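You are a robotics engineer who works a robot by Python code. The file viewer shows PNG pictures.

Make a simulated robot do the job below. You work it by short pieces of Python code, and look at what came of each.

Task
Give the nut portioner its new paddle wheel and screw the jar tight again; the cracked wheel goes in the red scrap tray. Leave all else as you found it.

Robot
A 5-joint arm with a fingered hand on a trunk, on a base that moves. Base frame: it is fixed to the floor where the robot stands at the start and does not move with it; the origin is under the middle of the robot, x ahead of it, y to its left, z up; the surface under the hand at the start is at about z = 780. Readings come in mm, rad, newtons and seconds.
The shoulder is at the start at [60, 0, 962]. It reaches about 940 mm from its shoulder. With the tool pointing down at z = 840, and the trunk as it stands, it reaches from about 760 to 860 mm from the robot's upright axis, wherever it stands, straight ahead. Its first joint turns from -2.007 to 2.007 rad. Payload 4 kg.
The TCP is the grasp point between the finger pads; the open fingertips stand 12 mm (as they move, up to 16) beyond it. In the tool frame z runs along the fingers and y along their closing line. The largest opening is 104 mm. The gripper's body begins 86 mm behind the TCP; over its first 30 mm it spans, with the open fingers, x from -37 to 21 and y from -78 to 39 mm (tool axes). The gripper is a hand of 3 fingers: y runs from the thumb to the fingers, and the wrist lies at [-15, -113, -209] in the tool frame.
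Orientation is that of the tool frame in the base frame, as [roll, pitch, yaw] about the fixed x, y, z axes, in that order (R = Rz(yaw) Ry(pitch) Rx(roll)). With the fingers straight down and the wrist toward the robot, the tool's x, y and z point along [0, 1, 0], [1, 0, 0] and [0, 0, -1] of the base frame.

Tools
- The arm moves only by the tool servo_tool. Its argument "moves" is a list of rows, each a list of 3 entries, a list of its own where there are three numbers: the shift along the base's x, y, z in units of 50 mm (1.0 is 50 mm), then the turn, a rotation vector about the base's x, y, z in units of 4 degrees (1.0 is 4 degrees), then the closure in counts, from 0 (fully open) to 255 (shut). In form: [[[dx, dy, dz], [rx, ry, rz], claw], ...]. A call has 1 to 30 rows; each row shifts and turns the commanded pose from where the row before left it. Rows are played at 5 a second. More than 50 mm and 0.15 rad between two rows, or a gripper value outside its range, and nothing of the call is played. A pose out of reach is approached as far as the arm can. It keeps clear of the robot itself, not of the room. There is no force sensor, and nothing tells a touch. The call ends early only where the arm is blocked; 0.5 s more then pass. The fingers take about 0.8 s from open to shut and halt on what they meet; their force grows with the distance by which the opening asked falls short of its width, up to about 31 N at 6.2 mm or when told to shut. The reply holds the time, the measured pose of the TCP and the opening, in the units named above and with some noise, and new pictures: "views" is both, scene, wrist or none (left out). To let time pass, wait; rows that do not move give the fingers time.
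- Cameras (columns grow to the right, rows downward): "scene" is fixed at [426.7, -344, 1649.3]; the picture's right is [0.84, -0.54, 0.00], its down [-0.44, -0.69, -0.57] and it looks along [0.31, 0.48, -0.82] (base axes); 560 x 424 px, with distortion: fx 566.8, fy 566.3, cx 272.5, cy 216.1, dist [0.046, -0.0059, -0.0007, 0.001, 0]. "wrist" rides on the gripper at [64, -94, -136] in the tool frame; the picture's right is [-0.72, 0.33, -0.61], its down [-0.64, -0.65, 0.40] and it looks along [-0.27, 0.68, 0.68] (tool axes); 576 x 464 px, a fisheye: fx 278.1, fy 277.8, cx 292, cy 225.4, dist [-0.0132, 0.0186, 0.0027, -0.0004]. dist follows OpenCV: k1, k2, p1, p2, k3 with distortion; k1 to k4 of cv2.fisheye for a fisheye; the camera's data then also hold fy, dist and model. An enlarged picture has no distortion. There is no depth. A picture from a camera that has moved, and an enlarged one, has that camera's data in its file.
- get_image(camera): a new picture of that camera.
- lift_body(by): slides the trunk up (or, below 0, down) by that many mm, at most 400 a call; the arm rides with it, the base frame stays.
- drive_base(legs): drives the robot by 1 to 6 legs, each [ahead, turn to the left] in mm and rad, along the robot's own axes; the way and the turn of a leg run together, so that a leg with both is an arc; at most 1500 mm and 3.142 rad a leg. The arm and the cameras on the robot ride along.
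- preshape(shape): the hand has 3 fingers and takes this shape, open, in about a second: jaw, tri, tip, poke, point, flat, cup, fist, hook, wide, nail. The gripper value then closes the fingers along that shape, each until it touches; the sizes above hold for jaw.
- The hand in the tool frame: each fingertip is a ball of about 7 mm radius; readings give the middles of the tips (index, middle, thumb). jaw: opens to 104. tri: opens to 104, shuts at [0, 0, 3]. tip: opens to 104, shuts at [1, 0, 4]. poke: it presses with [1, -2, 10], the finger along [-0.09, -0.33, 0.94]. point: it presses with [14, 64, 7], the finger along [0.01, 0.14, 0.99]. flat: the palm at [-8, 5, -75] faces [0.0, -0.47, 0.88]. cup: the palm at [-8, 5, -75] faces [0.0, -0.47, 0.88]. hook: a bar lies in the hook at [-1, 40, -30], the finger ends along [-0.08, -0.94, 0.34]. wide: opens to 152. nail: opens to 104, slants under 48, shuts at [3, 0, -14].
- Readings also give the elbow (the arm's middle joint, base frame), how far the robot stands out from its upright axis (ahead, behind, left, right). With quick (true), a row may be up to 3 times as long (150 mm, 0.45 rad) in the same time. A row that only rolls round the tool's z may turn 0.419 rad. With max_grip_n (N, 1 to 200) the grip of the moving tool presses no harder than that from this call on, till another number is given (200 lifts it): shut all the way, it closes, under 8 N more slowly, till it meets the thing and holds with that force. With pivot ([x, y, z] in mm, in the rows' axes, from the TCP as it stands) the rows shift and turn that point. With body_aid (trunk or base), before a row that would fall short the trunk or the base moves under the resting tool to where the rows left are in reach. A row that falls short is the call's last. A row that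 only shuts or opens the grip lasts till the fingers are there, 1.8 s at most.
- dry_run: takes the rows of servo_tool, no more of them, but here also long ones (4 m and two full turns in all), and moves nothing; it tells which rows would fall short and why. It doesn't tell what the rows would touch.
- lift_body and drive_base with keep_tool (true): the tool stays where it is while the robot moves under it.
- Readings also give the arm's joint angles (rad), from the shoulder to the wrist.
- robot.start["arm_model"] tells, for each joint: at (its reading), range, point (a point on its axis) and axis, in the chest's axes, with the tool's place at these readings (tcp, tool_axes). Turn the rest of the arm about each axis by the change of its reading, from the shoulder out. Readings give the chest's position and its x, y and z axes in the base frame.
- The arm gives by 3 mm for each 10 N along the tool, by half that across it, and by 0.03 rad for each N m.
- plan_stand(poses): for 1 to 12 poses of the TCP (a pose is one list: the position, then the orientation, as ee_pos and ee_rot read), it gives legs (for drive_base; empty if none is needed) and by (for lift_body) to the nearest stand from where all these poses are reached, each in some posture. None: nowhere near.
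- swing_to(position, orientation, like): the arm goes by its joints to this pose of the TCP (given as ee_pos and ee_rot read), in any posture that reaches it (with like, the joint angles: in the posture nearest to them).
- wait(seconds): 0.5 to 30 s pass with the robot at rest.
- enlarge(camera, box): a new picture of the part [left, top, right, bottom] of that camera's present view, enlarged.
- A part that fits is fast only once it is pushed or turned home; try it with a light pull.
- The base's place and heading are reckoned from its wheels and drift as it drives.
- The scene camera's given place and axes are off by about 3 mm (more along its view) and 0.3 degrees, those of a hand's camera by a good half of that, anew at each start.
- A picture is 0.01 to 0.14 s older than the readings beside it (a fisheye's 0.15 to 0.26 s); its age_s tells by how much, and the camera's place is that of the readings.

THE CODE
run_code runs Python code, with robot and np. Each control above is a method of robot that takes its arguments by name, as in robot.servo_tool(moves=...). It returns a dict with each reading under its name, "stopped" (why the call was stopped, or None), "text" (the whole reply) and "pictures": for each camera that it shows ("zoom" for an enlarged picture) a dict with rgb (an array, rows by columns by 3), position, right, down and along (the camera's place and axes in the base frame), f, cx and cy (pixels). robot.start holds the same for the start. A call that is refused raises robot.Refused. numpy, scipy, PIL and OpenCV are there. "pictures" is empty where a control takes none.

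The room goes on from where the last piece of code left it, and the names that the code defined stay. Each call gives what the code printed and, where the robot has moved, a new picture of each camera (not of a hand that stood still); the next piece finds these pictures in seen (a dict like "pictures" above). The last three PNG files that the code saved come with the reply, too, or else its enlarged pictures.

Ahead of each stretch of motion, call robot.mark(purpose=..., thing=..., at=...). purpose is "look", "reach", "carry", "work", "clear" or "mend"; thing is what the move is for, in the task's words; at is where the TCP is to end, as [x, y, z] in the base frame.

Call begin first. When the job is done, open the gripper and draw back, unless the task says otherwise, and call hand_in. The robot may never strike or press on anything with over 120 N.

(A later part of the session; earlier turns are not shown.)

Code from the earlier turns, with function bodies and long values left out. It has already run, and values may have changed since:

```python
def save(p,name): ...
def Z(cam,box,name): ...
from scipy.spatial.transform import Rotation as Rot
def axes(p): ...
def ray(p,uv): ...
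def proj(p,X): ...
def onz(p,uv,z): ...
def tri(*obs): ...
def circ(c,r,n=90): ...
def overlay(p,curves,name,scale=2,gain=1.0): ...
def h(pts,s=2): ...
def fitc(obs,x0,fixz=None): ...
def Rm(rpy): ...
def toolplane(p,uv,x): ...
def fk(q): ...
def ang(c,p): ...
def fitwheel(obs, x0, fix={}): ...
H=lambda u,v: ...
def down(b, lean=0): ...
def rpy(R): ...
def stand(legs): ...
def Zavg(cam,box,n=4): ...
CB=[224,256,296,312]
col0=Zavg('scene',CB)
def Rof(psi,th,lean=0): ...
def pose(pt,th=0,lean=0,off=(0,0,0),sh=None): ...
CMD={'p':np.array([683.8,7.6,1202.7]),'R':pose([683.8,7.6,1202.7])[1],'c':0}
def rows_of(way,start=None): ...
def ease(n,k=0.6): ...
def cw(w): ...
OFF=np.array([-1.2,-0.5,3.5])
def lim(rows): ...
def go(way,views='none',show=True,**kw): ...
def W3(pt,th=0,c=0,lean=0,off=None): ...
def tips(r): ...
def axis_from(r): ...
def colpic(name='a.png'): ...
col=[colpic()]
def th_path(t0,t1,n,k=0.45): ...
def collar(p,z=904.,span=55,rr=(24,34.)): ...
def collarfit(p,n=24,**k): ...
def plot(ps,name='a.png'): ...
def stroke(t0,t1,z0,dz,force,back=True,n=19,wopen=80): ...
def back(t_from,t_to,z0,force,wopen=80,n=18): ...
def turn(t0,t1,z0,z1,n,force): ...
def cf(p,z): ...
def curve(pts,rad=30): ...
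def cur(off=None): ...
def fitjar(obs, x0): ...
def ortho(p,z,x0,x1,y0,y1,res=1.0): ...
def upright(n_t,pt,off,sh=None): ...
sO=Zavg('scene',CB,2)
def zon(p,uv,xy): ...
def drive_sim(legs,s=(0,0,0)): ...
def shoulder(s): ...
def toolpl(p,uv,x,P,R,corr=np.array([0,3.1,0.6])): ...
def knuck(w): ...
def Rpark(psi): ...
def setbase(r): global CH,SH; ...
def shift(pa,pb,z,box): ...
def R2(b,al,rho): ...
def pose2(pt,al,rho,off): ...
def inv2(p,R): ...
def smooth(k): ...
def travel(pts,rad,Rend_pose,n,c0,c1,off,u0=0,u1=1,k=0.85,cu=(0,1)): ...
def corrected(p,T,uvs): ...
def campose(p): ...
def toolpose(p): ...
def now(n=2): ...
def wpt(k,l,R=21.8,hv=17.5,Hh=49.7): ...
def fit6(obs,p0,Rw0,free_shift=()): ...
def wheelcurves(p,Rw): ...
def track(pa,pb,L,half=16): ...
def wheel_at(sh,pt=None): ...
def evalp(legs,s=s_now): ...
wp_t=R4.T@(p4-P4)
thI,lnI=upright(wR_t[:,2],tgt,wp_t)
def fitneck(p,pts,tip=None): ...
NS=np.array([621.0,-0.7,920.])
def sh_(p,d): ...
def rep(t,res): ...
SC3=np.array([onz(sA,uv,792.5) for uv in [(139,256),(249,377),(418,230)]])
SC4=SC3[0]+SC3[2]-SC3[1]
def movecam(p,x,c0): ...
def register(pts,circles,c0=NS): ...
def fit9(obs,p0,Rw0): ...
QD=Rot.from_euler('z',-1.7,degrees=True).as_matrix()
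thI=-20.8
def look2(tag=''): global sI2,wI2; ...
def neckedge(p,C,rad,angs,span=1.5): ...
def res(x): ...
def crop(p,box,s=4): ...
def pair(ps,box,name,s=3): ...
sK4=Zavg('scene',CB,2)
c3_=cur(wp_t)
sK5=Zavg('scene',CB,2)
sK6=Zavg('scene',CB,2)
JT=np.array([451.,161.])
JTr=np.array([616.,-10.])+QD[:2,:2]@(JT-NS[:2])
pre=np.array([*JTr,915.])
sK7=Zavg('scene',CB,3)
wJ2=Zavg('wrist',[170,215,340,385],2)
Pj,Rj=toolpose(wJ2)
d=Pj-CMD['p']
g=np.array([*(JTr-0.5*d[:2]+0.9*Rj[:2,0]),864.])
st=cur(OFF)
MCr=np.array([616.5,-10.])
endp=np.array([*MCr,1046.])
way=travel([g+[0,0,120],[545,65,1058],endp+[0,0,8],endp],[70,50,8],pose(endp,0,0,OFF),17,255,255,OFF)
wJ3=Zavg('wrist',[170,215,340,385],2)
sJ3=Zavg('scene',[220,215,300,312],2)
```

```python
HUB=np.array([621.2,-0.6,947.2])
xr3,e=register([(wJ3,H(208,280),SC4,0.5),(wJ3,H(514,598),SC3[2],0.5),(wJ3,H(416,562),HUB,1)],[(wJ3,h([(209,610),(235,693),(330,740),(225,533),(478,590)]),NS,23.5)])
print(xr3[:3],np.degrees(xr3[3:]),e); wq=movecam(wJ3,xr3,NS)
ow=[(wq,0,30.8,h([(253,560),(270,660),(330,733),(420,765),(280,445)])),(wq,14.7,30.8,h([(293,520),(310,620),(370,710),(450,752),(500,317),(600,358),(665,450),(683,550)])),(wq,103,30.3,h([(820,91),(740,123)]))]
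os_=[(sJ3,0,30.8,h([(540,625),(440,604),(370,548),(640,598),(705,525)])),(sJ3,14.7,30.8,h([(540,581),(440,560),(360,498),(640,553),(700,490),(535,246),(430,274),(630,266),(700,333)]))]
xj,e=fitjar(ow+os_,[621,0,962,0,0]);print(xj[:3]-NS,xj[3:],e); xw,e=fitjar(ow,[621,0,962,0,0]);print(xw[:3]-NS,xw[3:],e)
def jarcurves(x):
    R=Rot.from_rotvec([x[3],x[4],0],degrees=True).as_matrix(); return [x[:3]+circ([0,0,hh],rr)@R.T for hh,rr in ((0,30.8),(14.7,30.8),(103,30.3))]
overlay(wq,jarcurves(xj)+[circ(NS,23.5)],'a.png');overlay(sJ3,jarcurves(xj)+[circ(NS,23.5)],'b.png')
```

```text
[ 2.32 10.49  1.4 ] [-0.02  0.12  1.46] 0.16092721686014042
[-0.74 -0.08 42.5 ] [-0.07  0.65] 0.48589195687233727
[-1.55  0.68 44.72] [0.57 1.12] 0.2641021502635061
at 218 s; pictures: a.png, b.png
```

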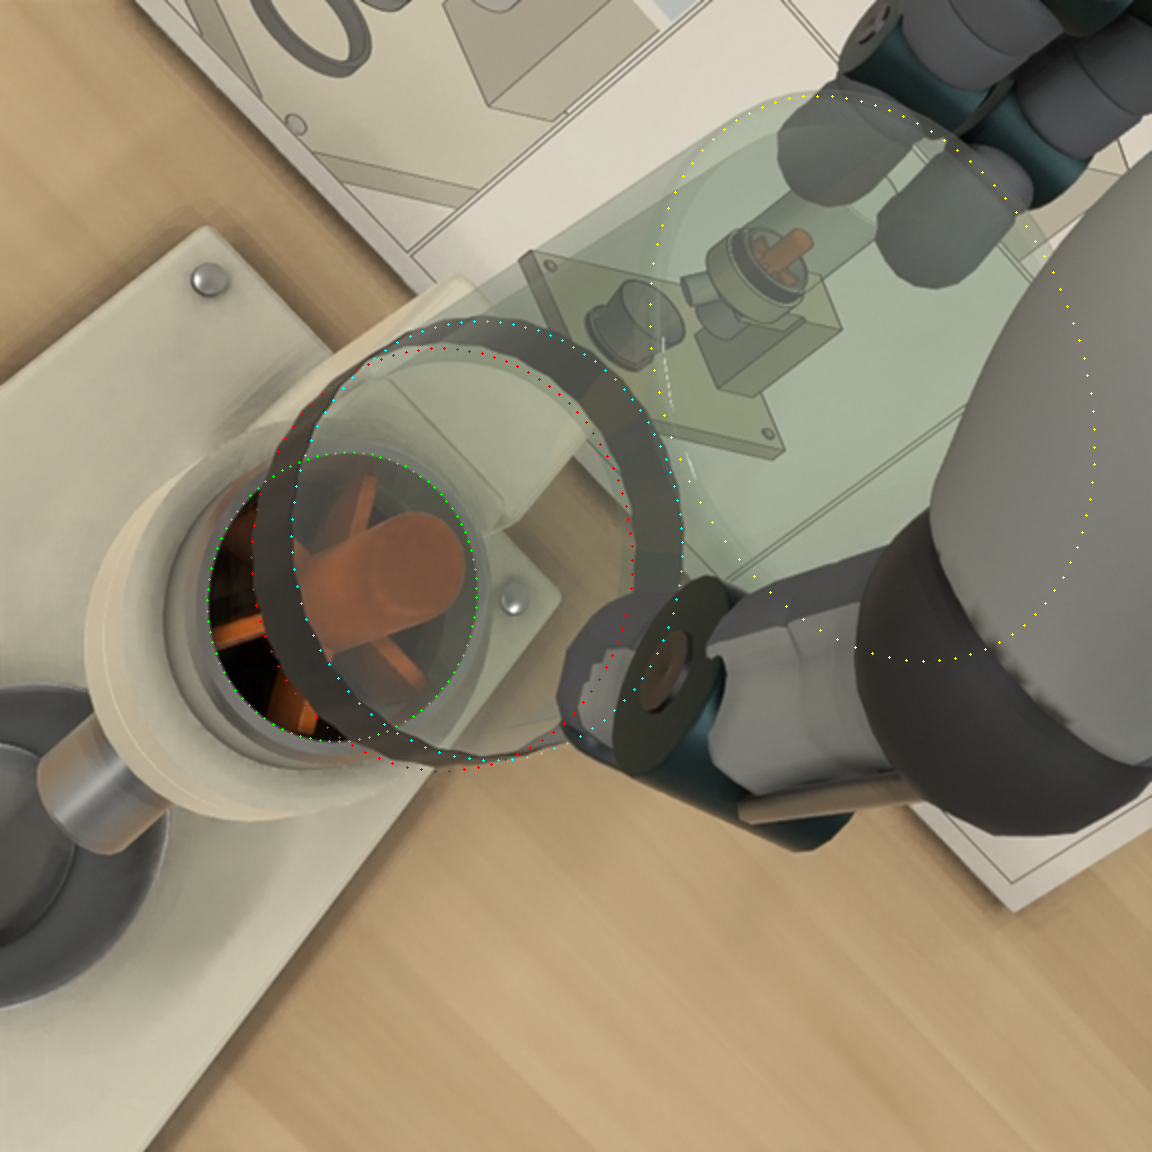

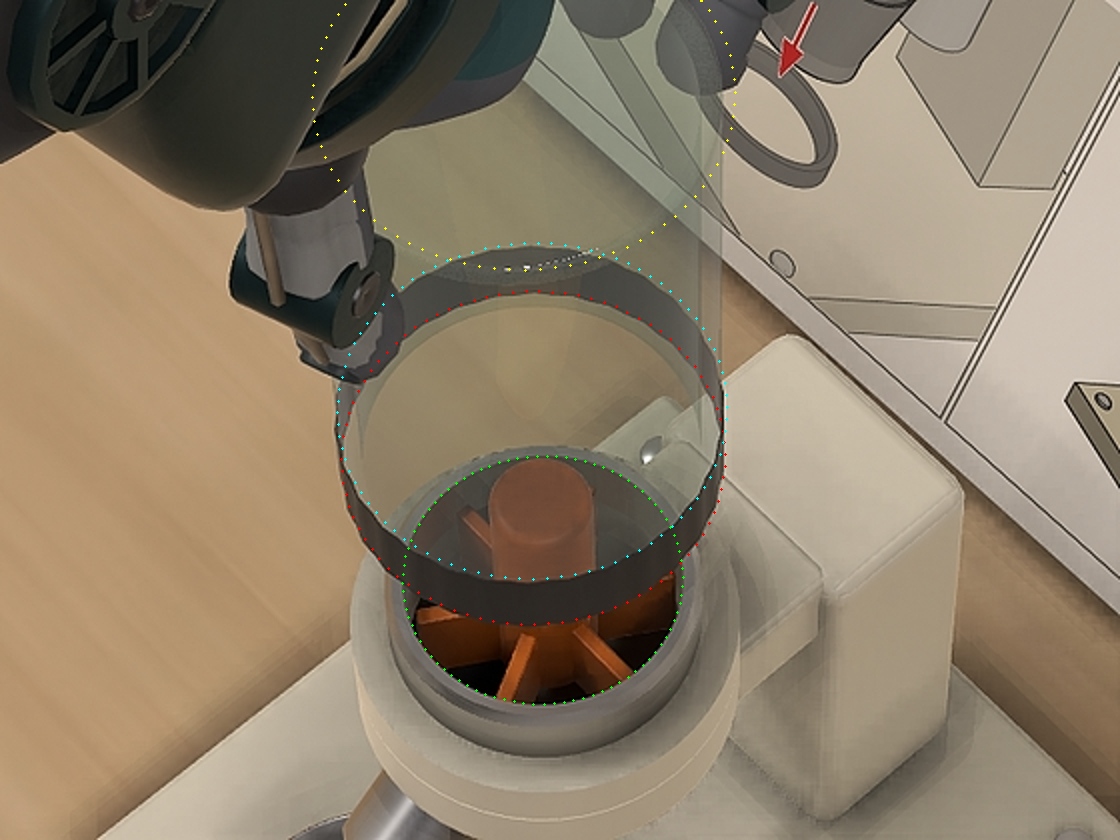

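```python
st=cur(OFF); JC=st[:2]+[0.8,-0.1]
way=[W3([*(st[:2]+(JC-st[:2])*min(1,2*s)),st[2]-49.5*s],0,255) for s in (0.08,0.25,0.47,0.66,0.79,0.88,0.95,1.0)]
r=go(way)
col.append(colpic()); print(cf(col[-1],911.),cur(OFF))
wJ4=Zavg('wrist',[170,215,340,385],2); overlay(wJ4,[],'b.png')
```

```text
t 219.9 stop None pos [618.0, -8.5, 1002.4] dp [0.62 0.3  2.4 ] dr [-0.08  0.07  0.04] w 51.4 [[7.4, 30.5, 4.0], [-10.2, 30.6, 4.1], [0.7, -37.1, 2.6]] q [-1.271, 0.223, 0.0, 1.658, 0.0, 0.618, -0.002] chest [44.8, -160.6, 962.3]
{'z': 910.83, 'side': 0.31, 'amp': 0.13, 'phase': 10.2} [617.3 -10.1 996.5]
at 220 s; pictures: scene, wrist, a.png, b.png
```

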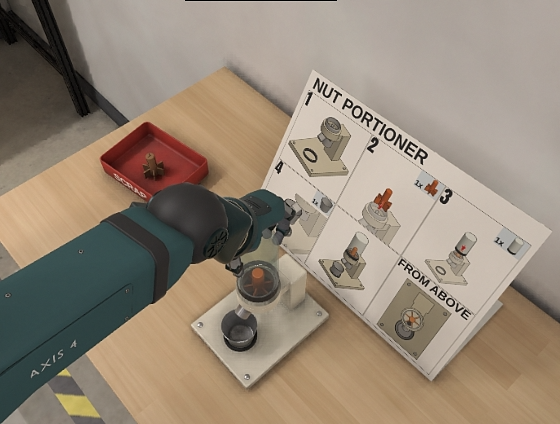

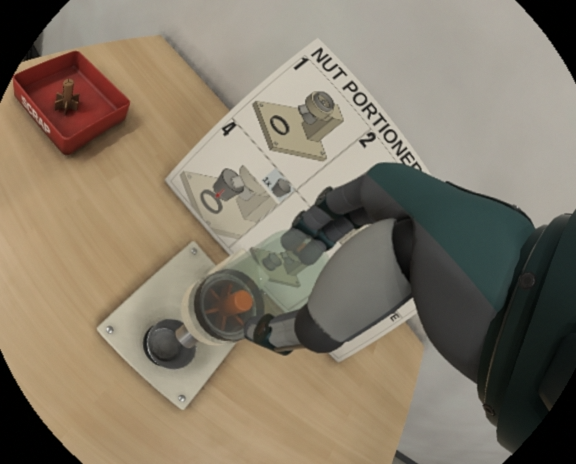

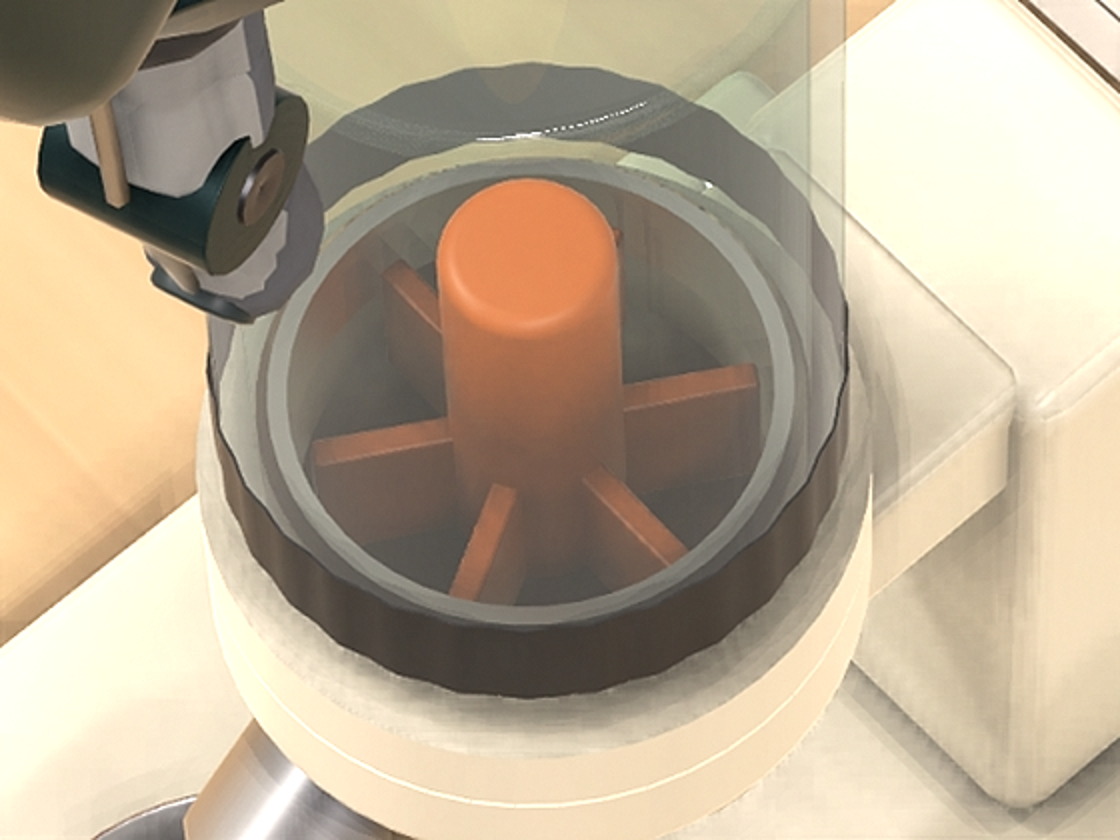

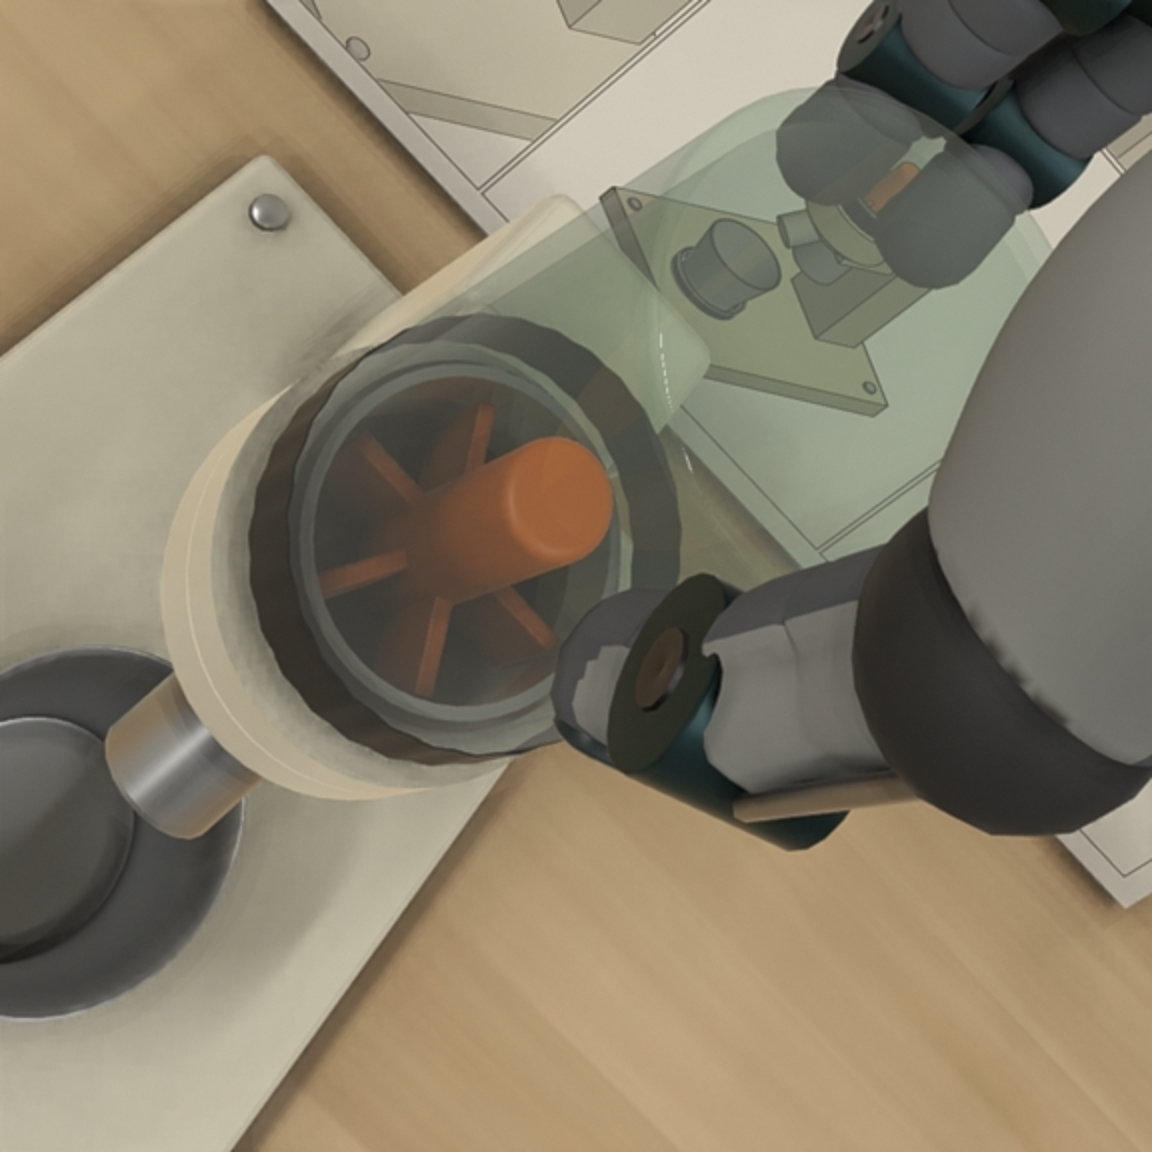

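```python
robot.mark(purpose='work',thing='jar',at=[617,-9,993])
zj=cur(OFF)[2]
r=turn(0,42,zj,zj-1,10,14)
col.append(colpic()); print(cf(col[-1],910.))
```

```text
t 222.2 stop None pos [618.3, -11.7, 1001.5] dp [ 1.16 -0.07  2.6 ] dr [-0.49 -0.23  0.26] w 52.0 [[6.2, 31.3, 4.1], [-9.8, 30.6, 3.0], [0.7, -37.1, 2.6]] q [-1.223, 0.075, 0.0, 2.037, 0.0, 0.091, 0.97] chest [45.1, -160.3, 962.1]
{'z': 910.33, 'side': 0.34, 'amp': 0.15, 'phase': 2.9}
at 222 s; pictures: scene, wrist, a.png
```

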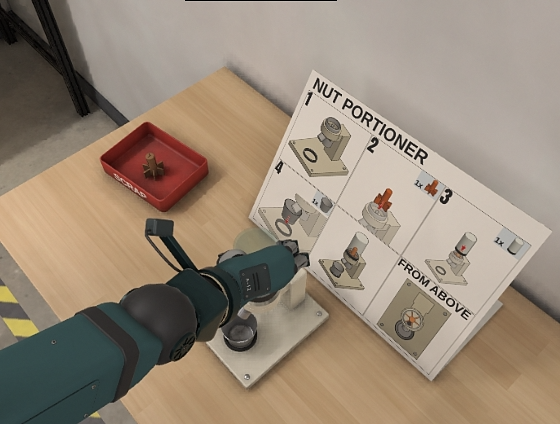

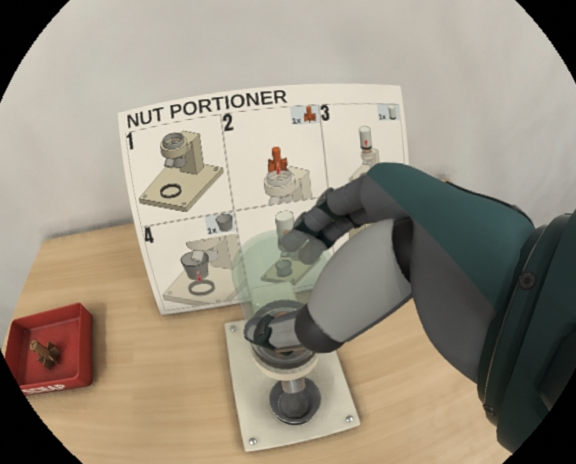

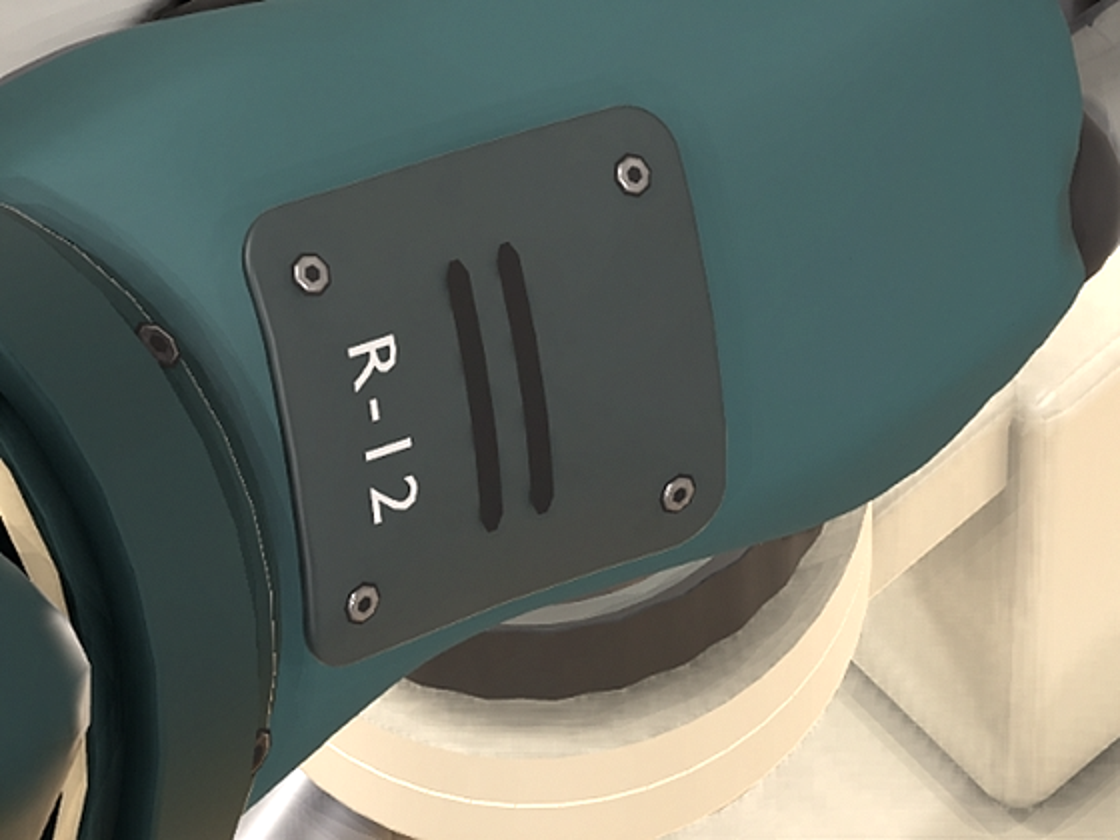

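```python
JC=np.array([617.6,-10.2]); zc=910.33
def zgrip(zc): return 997.+(zc-910.33)
def screw(force=14):
    global zc
    z0=zgrip(zc); back(42,-42,z0,force)
    p=Zavg('scene',CB,2); a=cf(p,zc)
    r=turn(-42,42,z0,z0-1.5,19,force)
    p=Zavg('scene',CB,2); col.append(p); b=cf(p,zc-1); print('  before',a,'after',b)
    d=a['z']-b['z']; zc=b['z']; return d
for i in range(3):
    d=screw()
    if not 0.7<d<1.25: print('unexpected',d); break
overlay(col[-1],[],'a.png',gain=1.5,scale=1)
```

```text
t 228.8 stop None pos [614.3, -8.4, 999.0] dp [-0.6  -0.05  0.2 ] dr [-0.16  0.02 -0.06] w 53.9 [[5.9, 34.0, 3.7], [-11.0, 34.5, 4.2], [0.1, -34.9, 3.1]] q [-1.333, 0.091, 0.0, 1.96, 0.0, 0.157, -0.984] chest [45.1, -160.6, 962.1]
t 233.0 stop None pos [616.5, -10.0, 998.4] dp [-0.94  1.73 -0.5 ] dr [-0.18  0.3   0.08] w 52.5 [[6.5, 33.8, 4.6], [-10.8, 32.5, 2.9], [0.2, -35.5, 3.1]] q [-1.225, 0.077, 0.0, 2.04, 0.0, 0.094, 0.977] chest [45.1, -160.6, 962.1]
  before {'z': 910.36, 'side': 0.31, 'amp': 0.14, 'phase': 3.0} after {'z': 909.42, 'side': 0.35, 'amp': 0.18, 'phase': 0.4}
t 239.7 stop None pos [615.3, -8.2, 997.2] dp [ 0.4   0.15 -0.69] dr [-0.1  -0.14  0.06] w 52.8 [[6.5, 33.8, 4.6], [-11.7, 32.8, 3.7], [0.2, -35.5, 3.1]] q [-1.335, 0.093, 0.0, 1.965, 0.0, 0.147, -0.983] chest [45.2, -160.4, 962.1]
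t 244.4 stop None pos [617.0, -12.9, 997.3] dp [-0.44 -1.17 -0.69] dr [-0.38  0.15  0.16] w 51.5 [[5.3, 31.6, 4.5], [-13.0, 32.5, 2.7], [0.0, -36.8, 3.6]] q [-1.223, 0.079, 0.0, 2.042, 0.0, 0.091, 0.974] chest [45.3, -160.6, 962.1]
  before {'z': 909.39, 'side': 0.31, 'amp': 0.14, 'phase': 0.0} after {'z': 908.41, 'side': 0.33, 'amp': 0.1, 'phase': 9.1}
t 250.9 stop None pos [614.1, -9.3, 997.9] dp [-0.8  -0.95  1.02] dr [-0.05 -0.16 -0.13] w 55.0 [[5.7, 34.1, 4.0], [-11.5, 34.1, 3.6], [-0.5, -35.9, 2.7]] q [-1.333, 0.096, 0.0, 1.967, 0.0, 0.143, -0.983] chest [44.4, -161.0, 961.8]
t 255.2 stop None pos [616.1, -14.0, 996.5] dp [-1.34 -2.27 -0.48] dr [-0.08 -0.04 -0.05] w 52.5 [[6.2, 32.4, 4.0], [-11.1, 32.4, 2.6], [-0.2, -36.4, 3.2]] q [-1.223, 0.077, 0.0, 2.047, 0.0, 0.082, 0.981] chest [44.4, -161.2, 961.8]
  before {'z': 908.41, 'side': 0.32, 'amp': 0.14, 'phase': 9.3} after {'z': 907.47, 'side': 0.33, 'amp': 0.11, 'phase': 9.2}
at 255 s; pictures: scene, wrist, a.png
```

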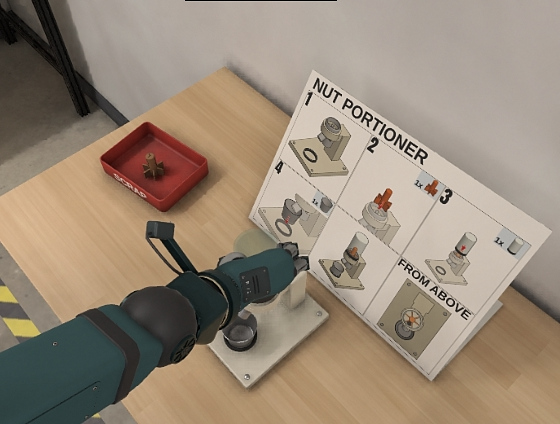

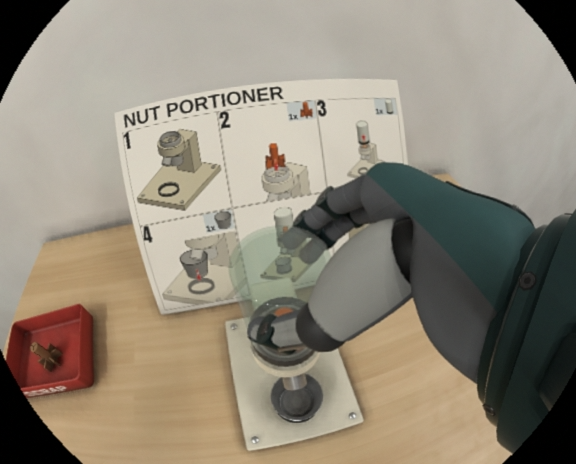

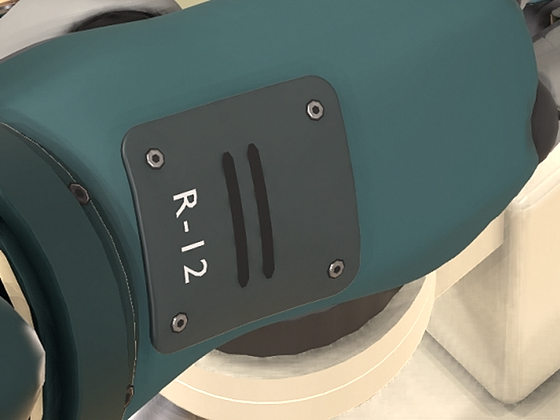

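```python
for i in range(4):
    d=screw()
    if not 0.7<d<1.25: print('unexpected',d); break
overlay(col[-1],[],'a.png',gain=1.5,scale=1)
```

```text
t 261.8 stop None pos [614.2, -6.9, 995.7] dp [-0.7   1.45 -0.24] dr [ 0.09  0.15 -0.02] w 52.6 [[6.2, 32.4, 4.0], [-11.7, 32.3, 4.3], [0.2, -35.9, 3.1]] q [-1.335, 0.096, 0.0, 1.967, 0.0, 0.143, -0.979] chest [44.5, -160.9, 961.8]
t 266.0 stop None pos [615.9, -13.9, 996.2] dp [-1.54 -2.17  0.16] dr [-0.28 -0.18 -0.07] w 51.3 [[5.0, 31.8, 3.4], [-10.3, 31.1, 4.5], [0.2, -35.9, 3.1]] q [-1.222, 0.077, 0.0, 2.053, 0.0, 0.077, 0.974] chest [44.6, -161.1, 961.8]
  before {'z': 907.46, 'side': 0.33, 'amp': 0.15, 'phase': 9.1} after {'z': 906.34, 'side': 0.16, 'amp': 0.18, 'phase': 6.7}
t 272.2 stop None pos [613.0, -7.4, 994.6] dp [-1.9   0.95 -0.21] dr [0.04 0.24 0.02] w 59.0 [[6.3, 35.7, 3.8], [-11.0, 34.5, 4.0], [0.2, -38.0, 3.0]] q [-1.335, 0.096, 0.0, 1.969, 0.0, 0.143, -0.981] chest [44.4, -160.9, 961.8]
t 276.5 stop None pos [616.3, -13.6, 995.1] dp [-1.14 -1.87  0.19] dr [-0.24  0.04 -0.05] w 51.4 [[5.9, 32.5, 4.3], [-10.9, 32.6, 4.0], [0.2, -35.8, 3.5]] q [-1.223, 0.08, 0.0, 2.053, 0.0, 0.075, 0.977] chest [44.5, -161.0, 961.8]
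  before {'z': 906.48, 'side': 0.33, 'amp': 0.15, 'phase': 6.8} after {'z': 905.43, 'side': 0.27, 'amp': 0.17, 'phase': 4.6}
t 283.4 stop None pos [613.0, -7.8, 993.0] dp [-1.9   0.55 -0.9 ] dr [ 0.14 -0.06 -0.07] w 52.1 [[5.9, 32.5, 4.3], [-10.9, 33.0, 4.0], [0.2, -35.8, 3.5]] q [-1.337, 0.096, 0.0, 1.976, 0.0, 0.133, -0.979] chest [44.4, -160.6, 961.8]
t 287.6 stop None pos [617.4, -12.5, 991.4] dp [-0.04 -0.77 -2.6 ] dr [-0.13  0.28 -0.04] w 51.6 [[5.9, 32.5, 4.3], [-11.0, 31.5, 3.8], [0.3, -36.3, 2.7]] q [-1.223, 0.086, 0.0, 2.049, 0.0, 0.077, 0.979] chest [44.6, -160.5, 961.8]
  before {'z': 905.49, 'side': 0.35, 'amp': 0.15, 'phase': 4.0} after {'z': 904.47, 'side': 0.29, 'amp': 0.16, 'phase': 2.9}
t 294.1 stop None pos [612.3, -9.7, 991.5] dp [-2.6  -1.35 -1.44] dr [ 0.08  0.22 -0.11] w 53.0 [[5.8, 33.3, 3.7], [-10.3, 33.7, 3.7], [-0.1, -35.1, 3.6]] q [-1.335, 0.096, 0.0, 1.977, 0.0, 0.136, -0.981] chest [44.4, -160.8, 961.8]
t 298.3 stop None pos [616.2, -11.7, 990.8] dp [-1.24  0.03 -2.24] dr [-0.04  0.19  0.04] w 52.0 [[7.7, 32.0, 3.8], [-9.8, 33.1, 3.2], [0.1, -35.7, 3.1]] q [-1.223, 0.084, 0.0, 2.054, 0.0, 0.068, 0.981] chest [44.6, -160.6, 961.8]
  before {'z': 904.53, 'side': 0.35, 'amp': 0.14, 'phase': 2.2} after {'z': 903.41, 'side': 0.3, 'amp': 0.09, 'phase': 0.1}
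at 298 s; pictures: scene, wrist, a.png
```

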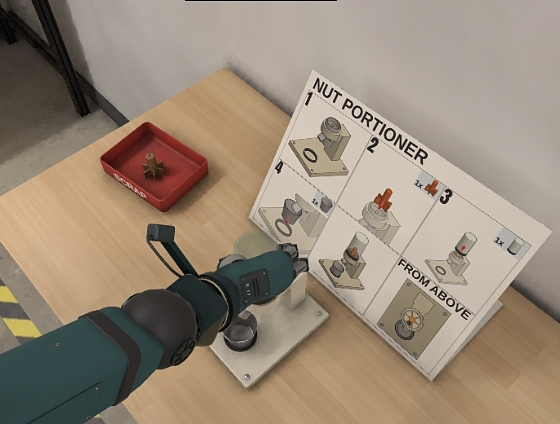

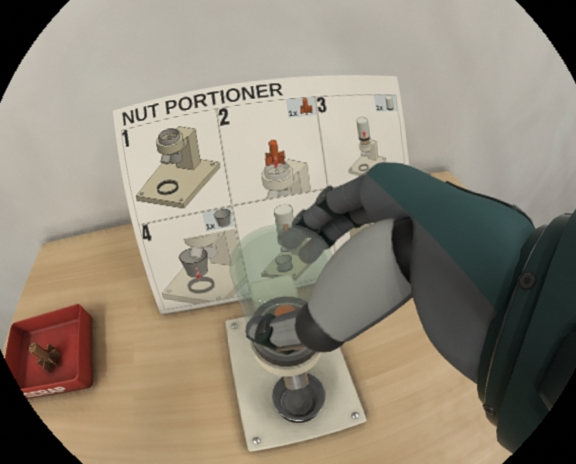

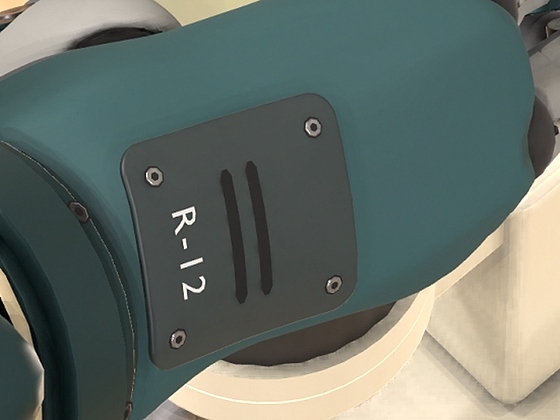

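```python
z0=zgrip(903.5); back(42,-42,z0,200)
p=Zavg('scene',CB,2); print(cf(p,904.))
r=turn(-42,4,z0,z0-0.7,12,200)
p=colpic(); col.append(p); print(cf(p,904.),cf(col0,904.))
```

```text
t 304.8 stop None pos [614.6, -8.2, 991.2] dp [-0.3   0.15 -0.77] dr [ 0.19  0.04 -0.13] w 52.6 [[6.2, 33.0, 3.9], [-11.7, 32.7, 3.4], [0.5, -35.3, 2.7]] q [-1.335, 0.099, 0.0, 1.977, 0.0, 0.127, -0.979] chest [44.3, -161.0, 961.8]
{'z': 903.6, 'side': 0.36, 'amp': 0.15, 'phase': 11.3}
t 307.7 stop None pos [616.1, -11.0, 991.4] dp [-1.77 -1.84 -1.65] dr [-0.37  0.12  0.23] w 45.4 [[7.3, 32.6, 3.2], [-11.7, 32.2, 2.8], [1.3, -34.3, 2.3]] q [-1.258, 0.218, 0.0, 1.698, 0.0, 0.579, 0.108] chest [45.5, -160.1, 961.9]
{'z': 903.07, 'side': 0.38, 'amp': 0.14, 'phase': 10.2} {'z': 902.96, 'side': 0.37, 'amp': 0.14, 'phase': 10.4}
at 308 s; pictures: scene, wrist, a.png
```

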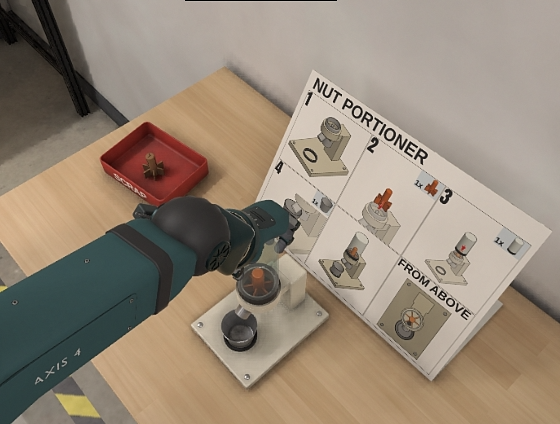

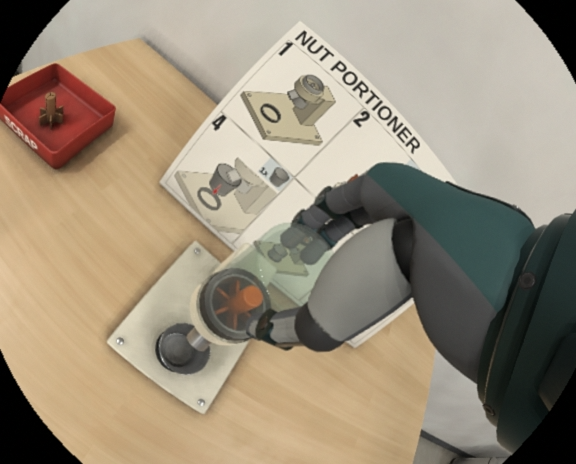

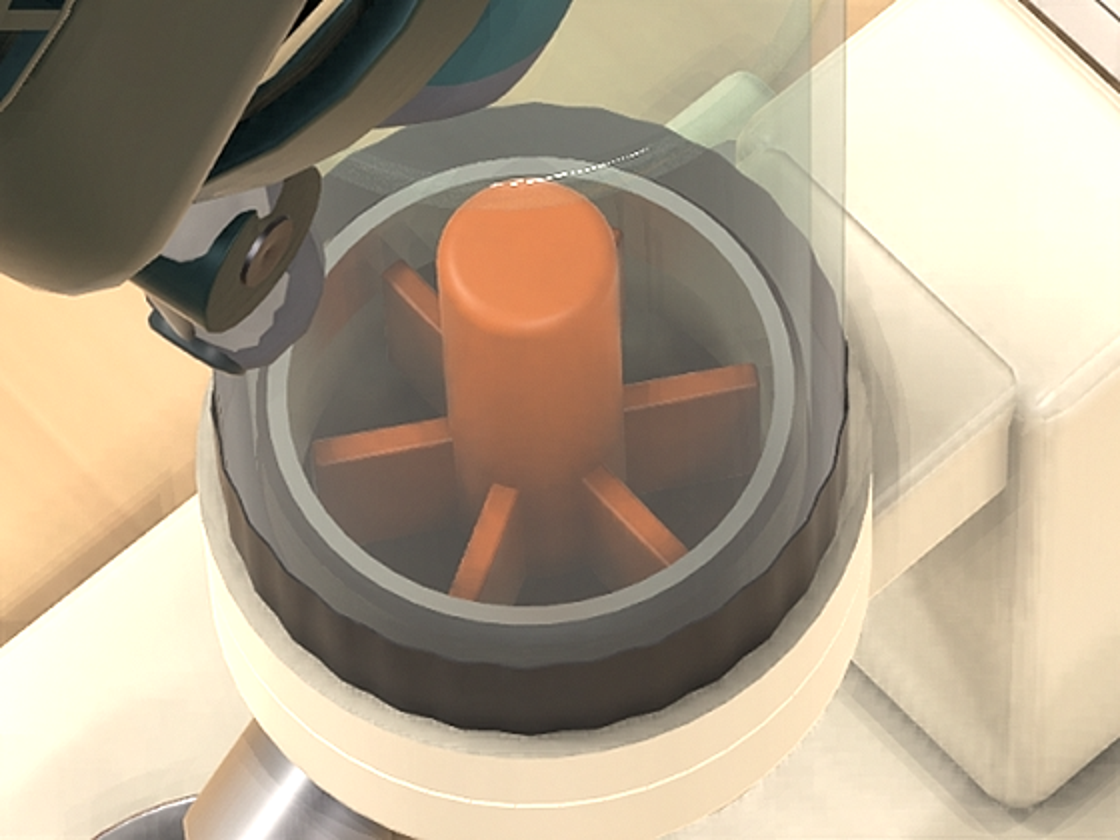

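```python
def psi_(th): return pose([*JC,990],th,0,OFF)[2]
r=turn(4,13,z0-0.7,z0-0.9,5,200); print(psi_(13)-psi_(4))
p=colpic(); col.append(p); print(cf(p,904.))
```

```text
t 309.2 stop None pos [616.4, -11.1, 991.2] dp [-1.69 -1.29 -1.75] dr [-0.52  0.36  0.2 ] w 44.7 [[8.1, 31.4, 4.7], [-11.2, 32.4, 3.0], [0.1, -34.3, 2.7]] q [-1.244, 0.195, 0.0, 1.749, 0.0, 0.525, 0.358] chest [45.4, -160.2, 962.0]
-12.16745122338916
{'z': 902.95, 'side': 0.39, 'amp': 0.15, 'phase': 0.5}
at 309 s; pictures: scene, wrist, a.png
```

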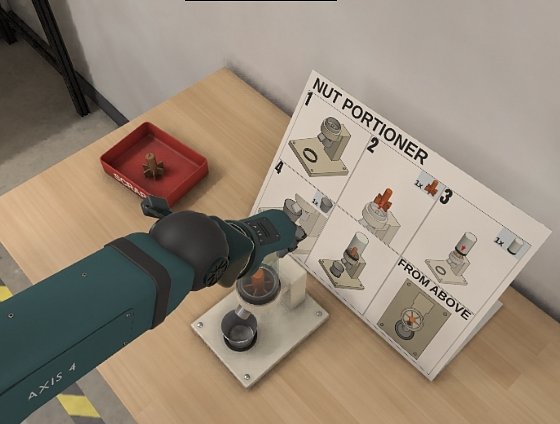

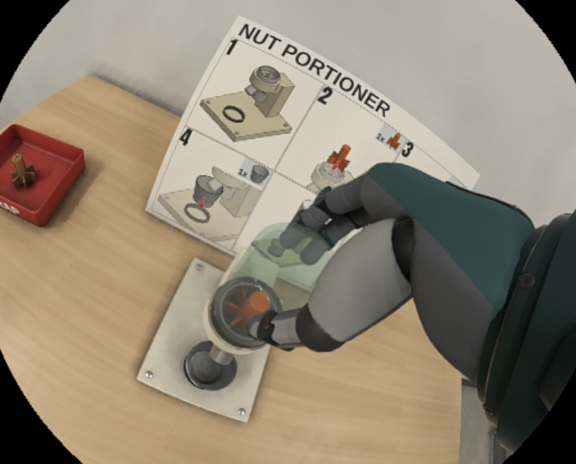

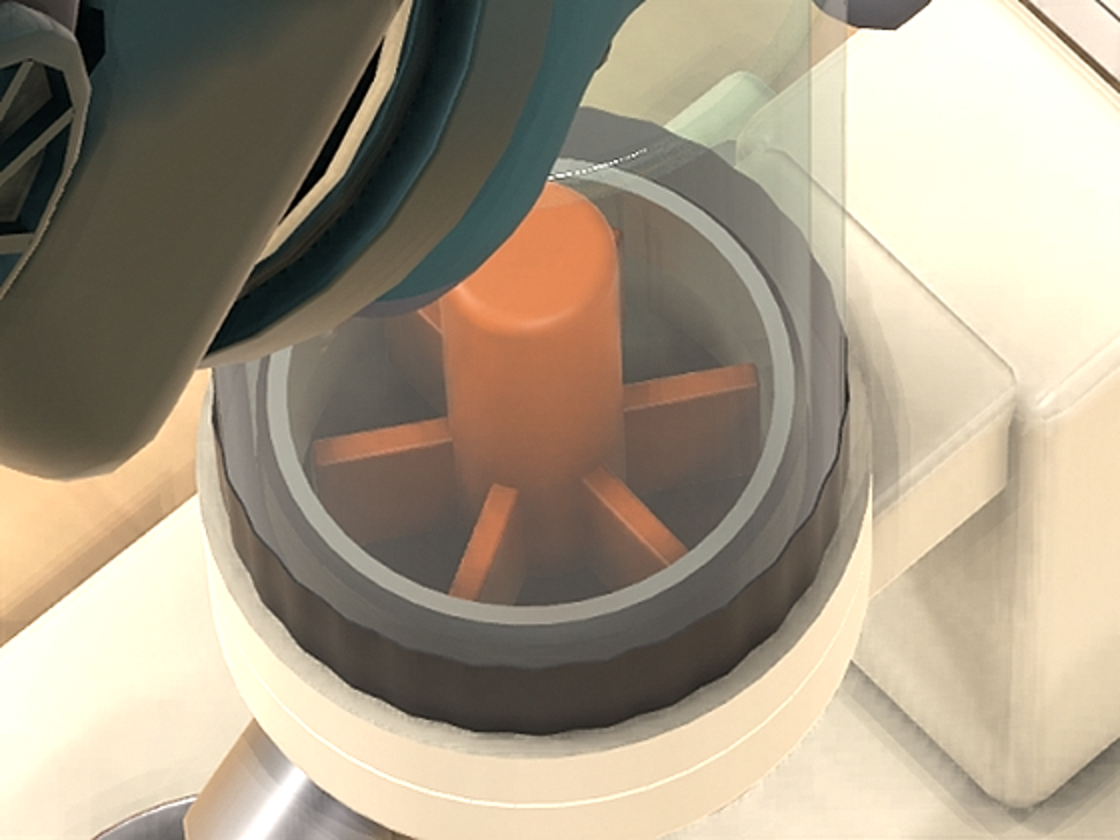

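```python
r=turn(13,19,z0-0.9,z0-1.0,4,200); print(psi_(19)-psi_(13))
p=colpic(); col.append(p); print(cf(p,904.))
```

```text
t 310.3 stop None pos [616.3, -11.2, 991.4] dp [-1.8  -0.94 -1.47] dr [-0.48  0.14  0.34] w 44.4 [[7.1, 31.7, 5.5], [-11.2, 32.4, 3.0], [-1.1, -34.7, 2.1]] q [-1.239, 0.171, 0.0, 1.805, 0.0, 0.456, 0.508] chest [45.4, -160.4, 962.0]
-7.177785852182494
{'z': 902.9, 'side': 0.38, 'amp': 0.15, 'phase': 6.2}
at 310 s; pictures: scene, wrist, a.png
```

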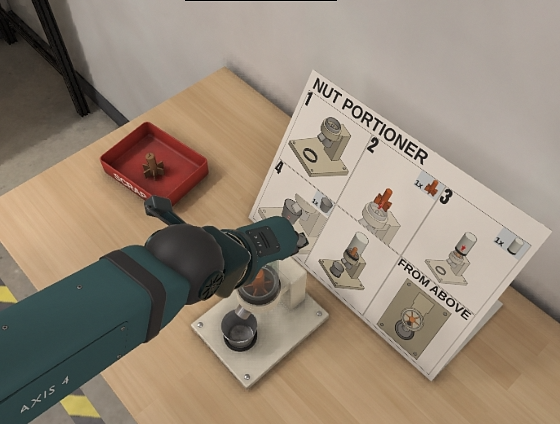

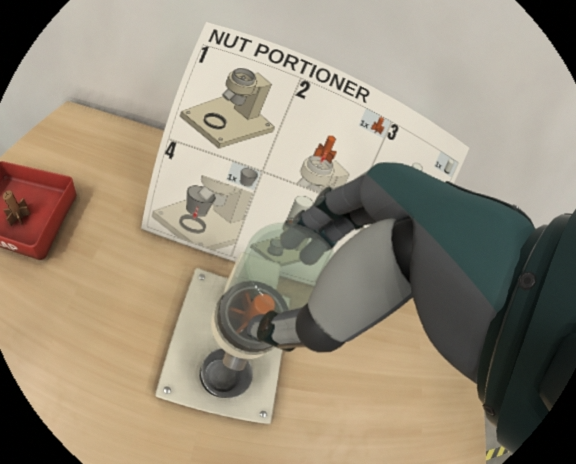

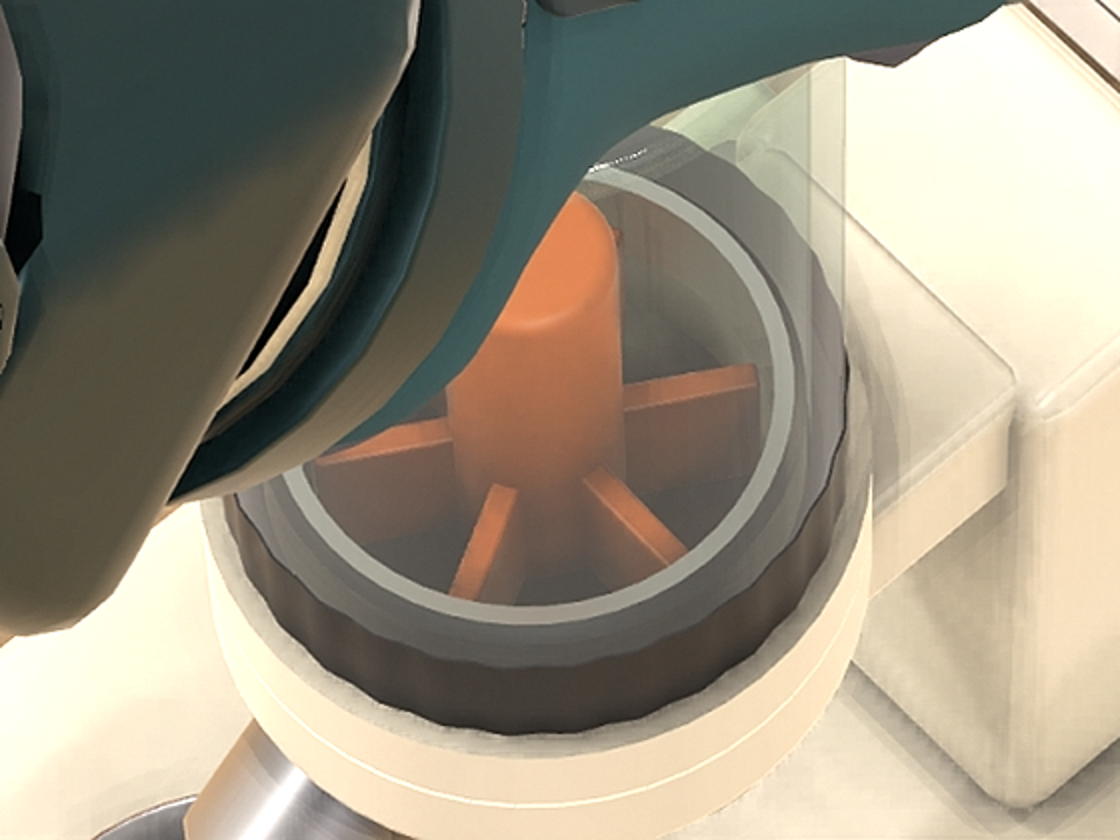

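```python
r=turn(19,26,z0-1.0,z0-1.1,4,200); print(psi_(26)-psi_(19))
p=colpic(); col.append(p); print(cf(p,904.),collarfit(p,30,z=904.,span=35),collarfit(col[-2],30,z=904.,span=35),collarfit(col0,30,z=904.,span=35))
```

```text
t 311.3 stop None pos [616.5, -11.3, 991.5] dp [-1.48 -0.54 -1.24] dr [-0.73  0.08  0.76] w 44.9 [[5.9, 32.4, 3.8], [-12.0, 31.7, 3.2], [0.6, -35.2, 3.6]] q [-1.234, 0.14, 0.0, 1.874, 0.0, 0.36, 0.665] chest [45.0, -160.8, 961.5]
-7.199148972687858
{'z': 902.84, 'side': 0.39, 'amp': 0.14, 'phase': 10.5} {'z': 902.86, 'side': 0.36, 'amp': 0.14, 'phase': 10.4} {'z': 902.91, 'side': 0.36, 'amp': 0.15, 'phase': 6.3} {'z': 902.97, 'side': 0.35, 'amp': 0.14, 'phase': 10.5}
at 311 s; pictures: scene, wrist, a.png
```

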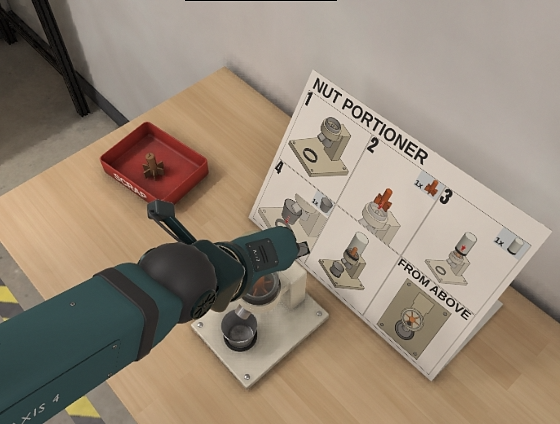

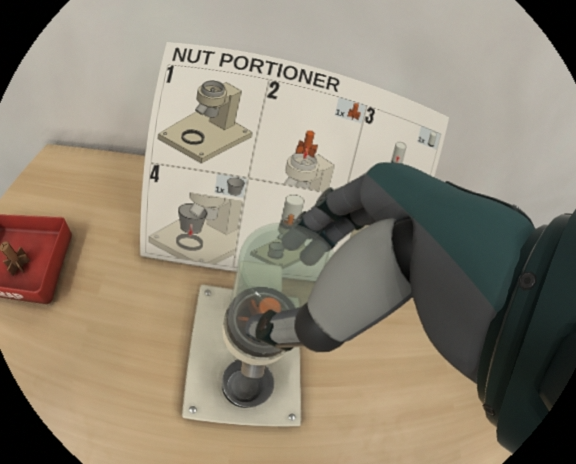

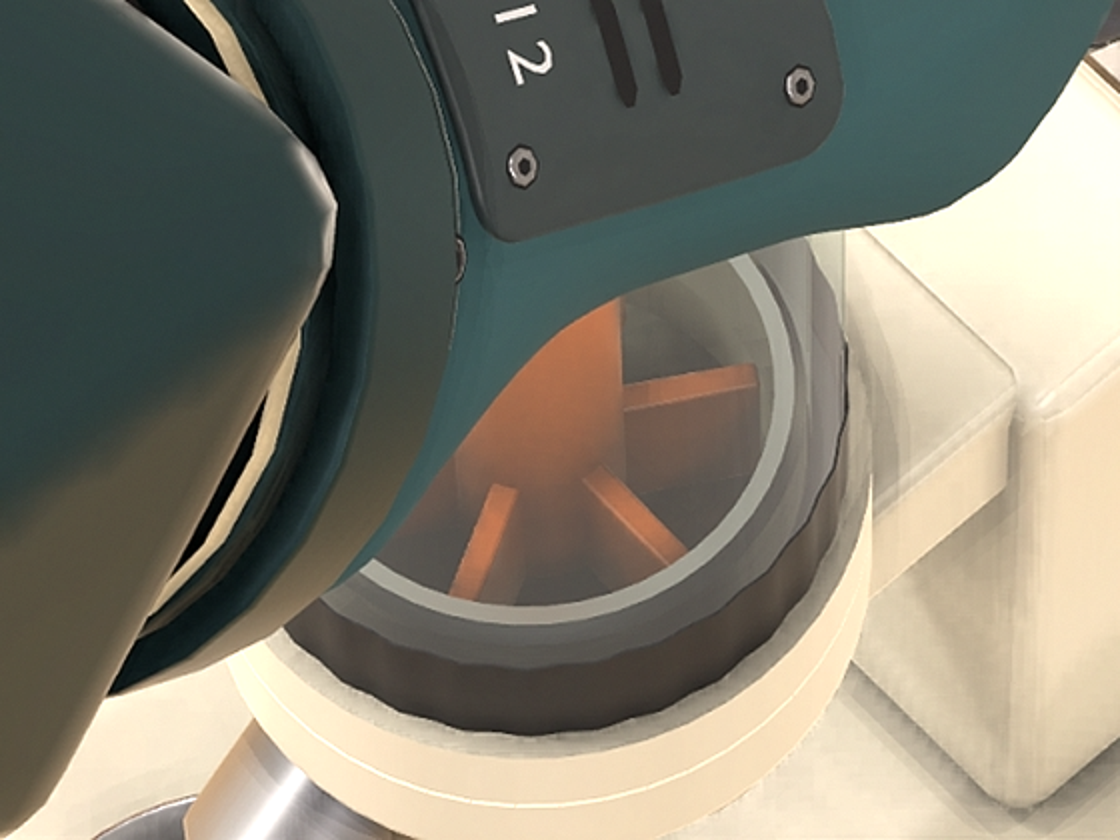

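```python
r=turn(26,35,z0-1.1,z0-1.2,4,200); print(psi_(35)-psi_(26))
p=colpic(); col.append(p); print(cf(p,904.),collarfit(p,30,z=904.,span=30))
```

```text
t 312.6 stop None pos [615.5, -10.3, 991.9] dp [-2.21  1.04 -0.63] dr [-0.66  0.01  0.72] w 44.9 [[4.6, 32.9, 3.8], [-11.3, 33.0, 3.7], [-5.0, -33.6, 2.9]] q [-1.232, 0.105, 0.0, 1.974, 0.0, 0.209, 0.846] chest [45.0, -161.1, 962.7]
-7.403210345535218
{'z': 902.88, 'side': 0.45, 'amp': 0.14, 'phase': 10.4} {'z': 902.87, 'side': 0.35, 'amp': 0.14, 'phase': 10.4}
at 313 s; pictures: scene, wrist, a.png
```

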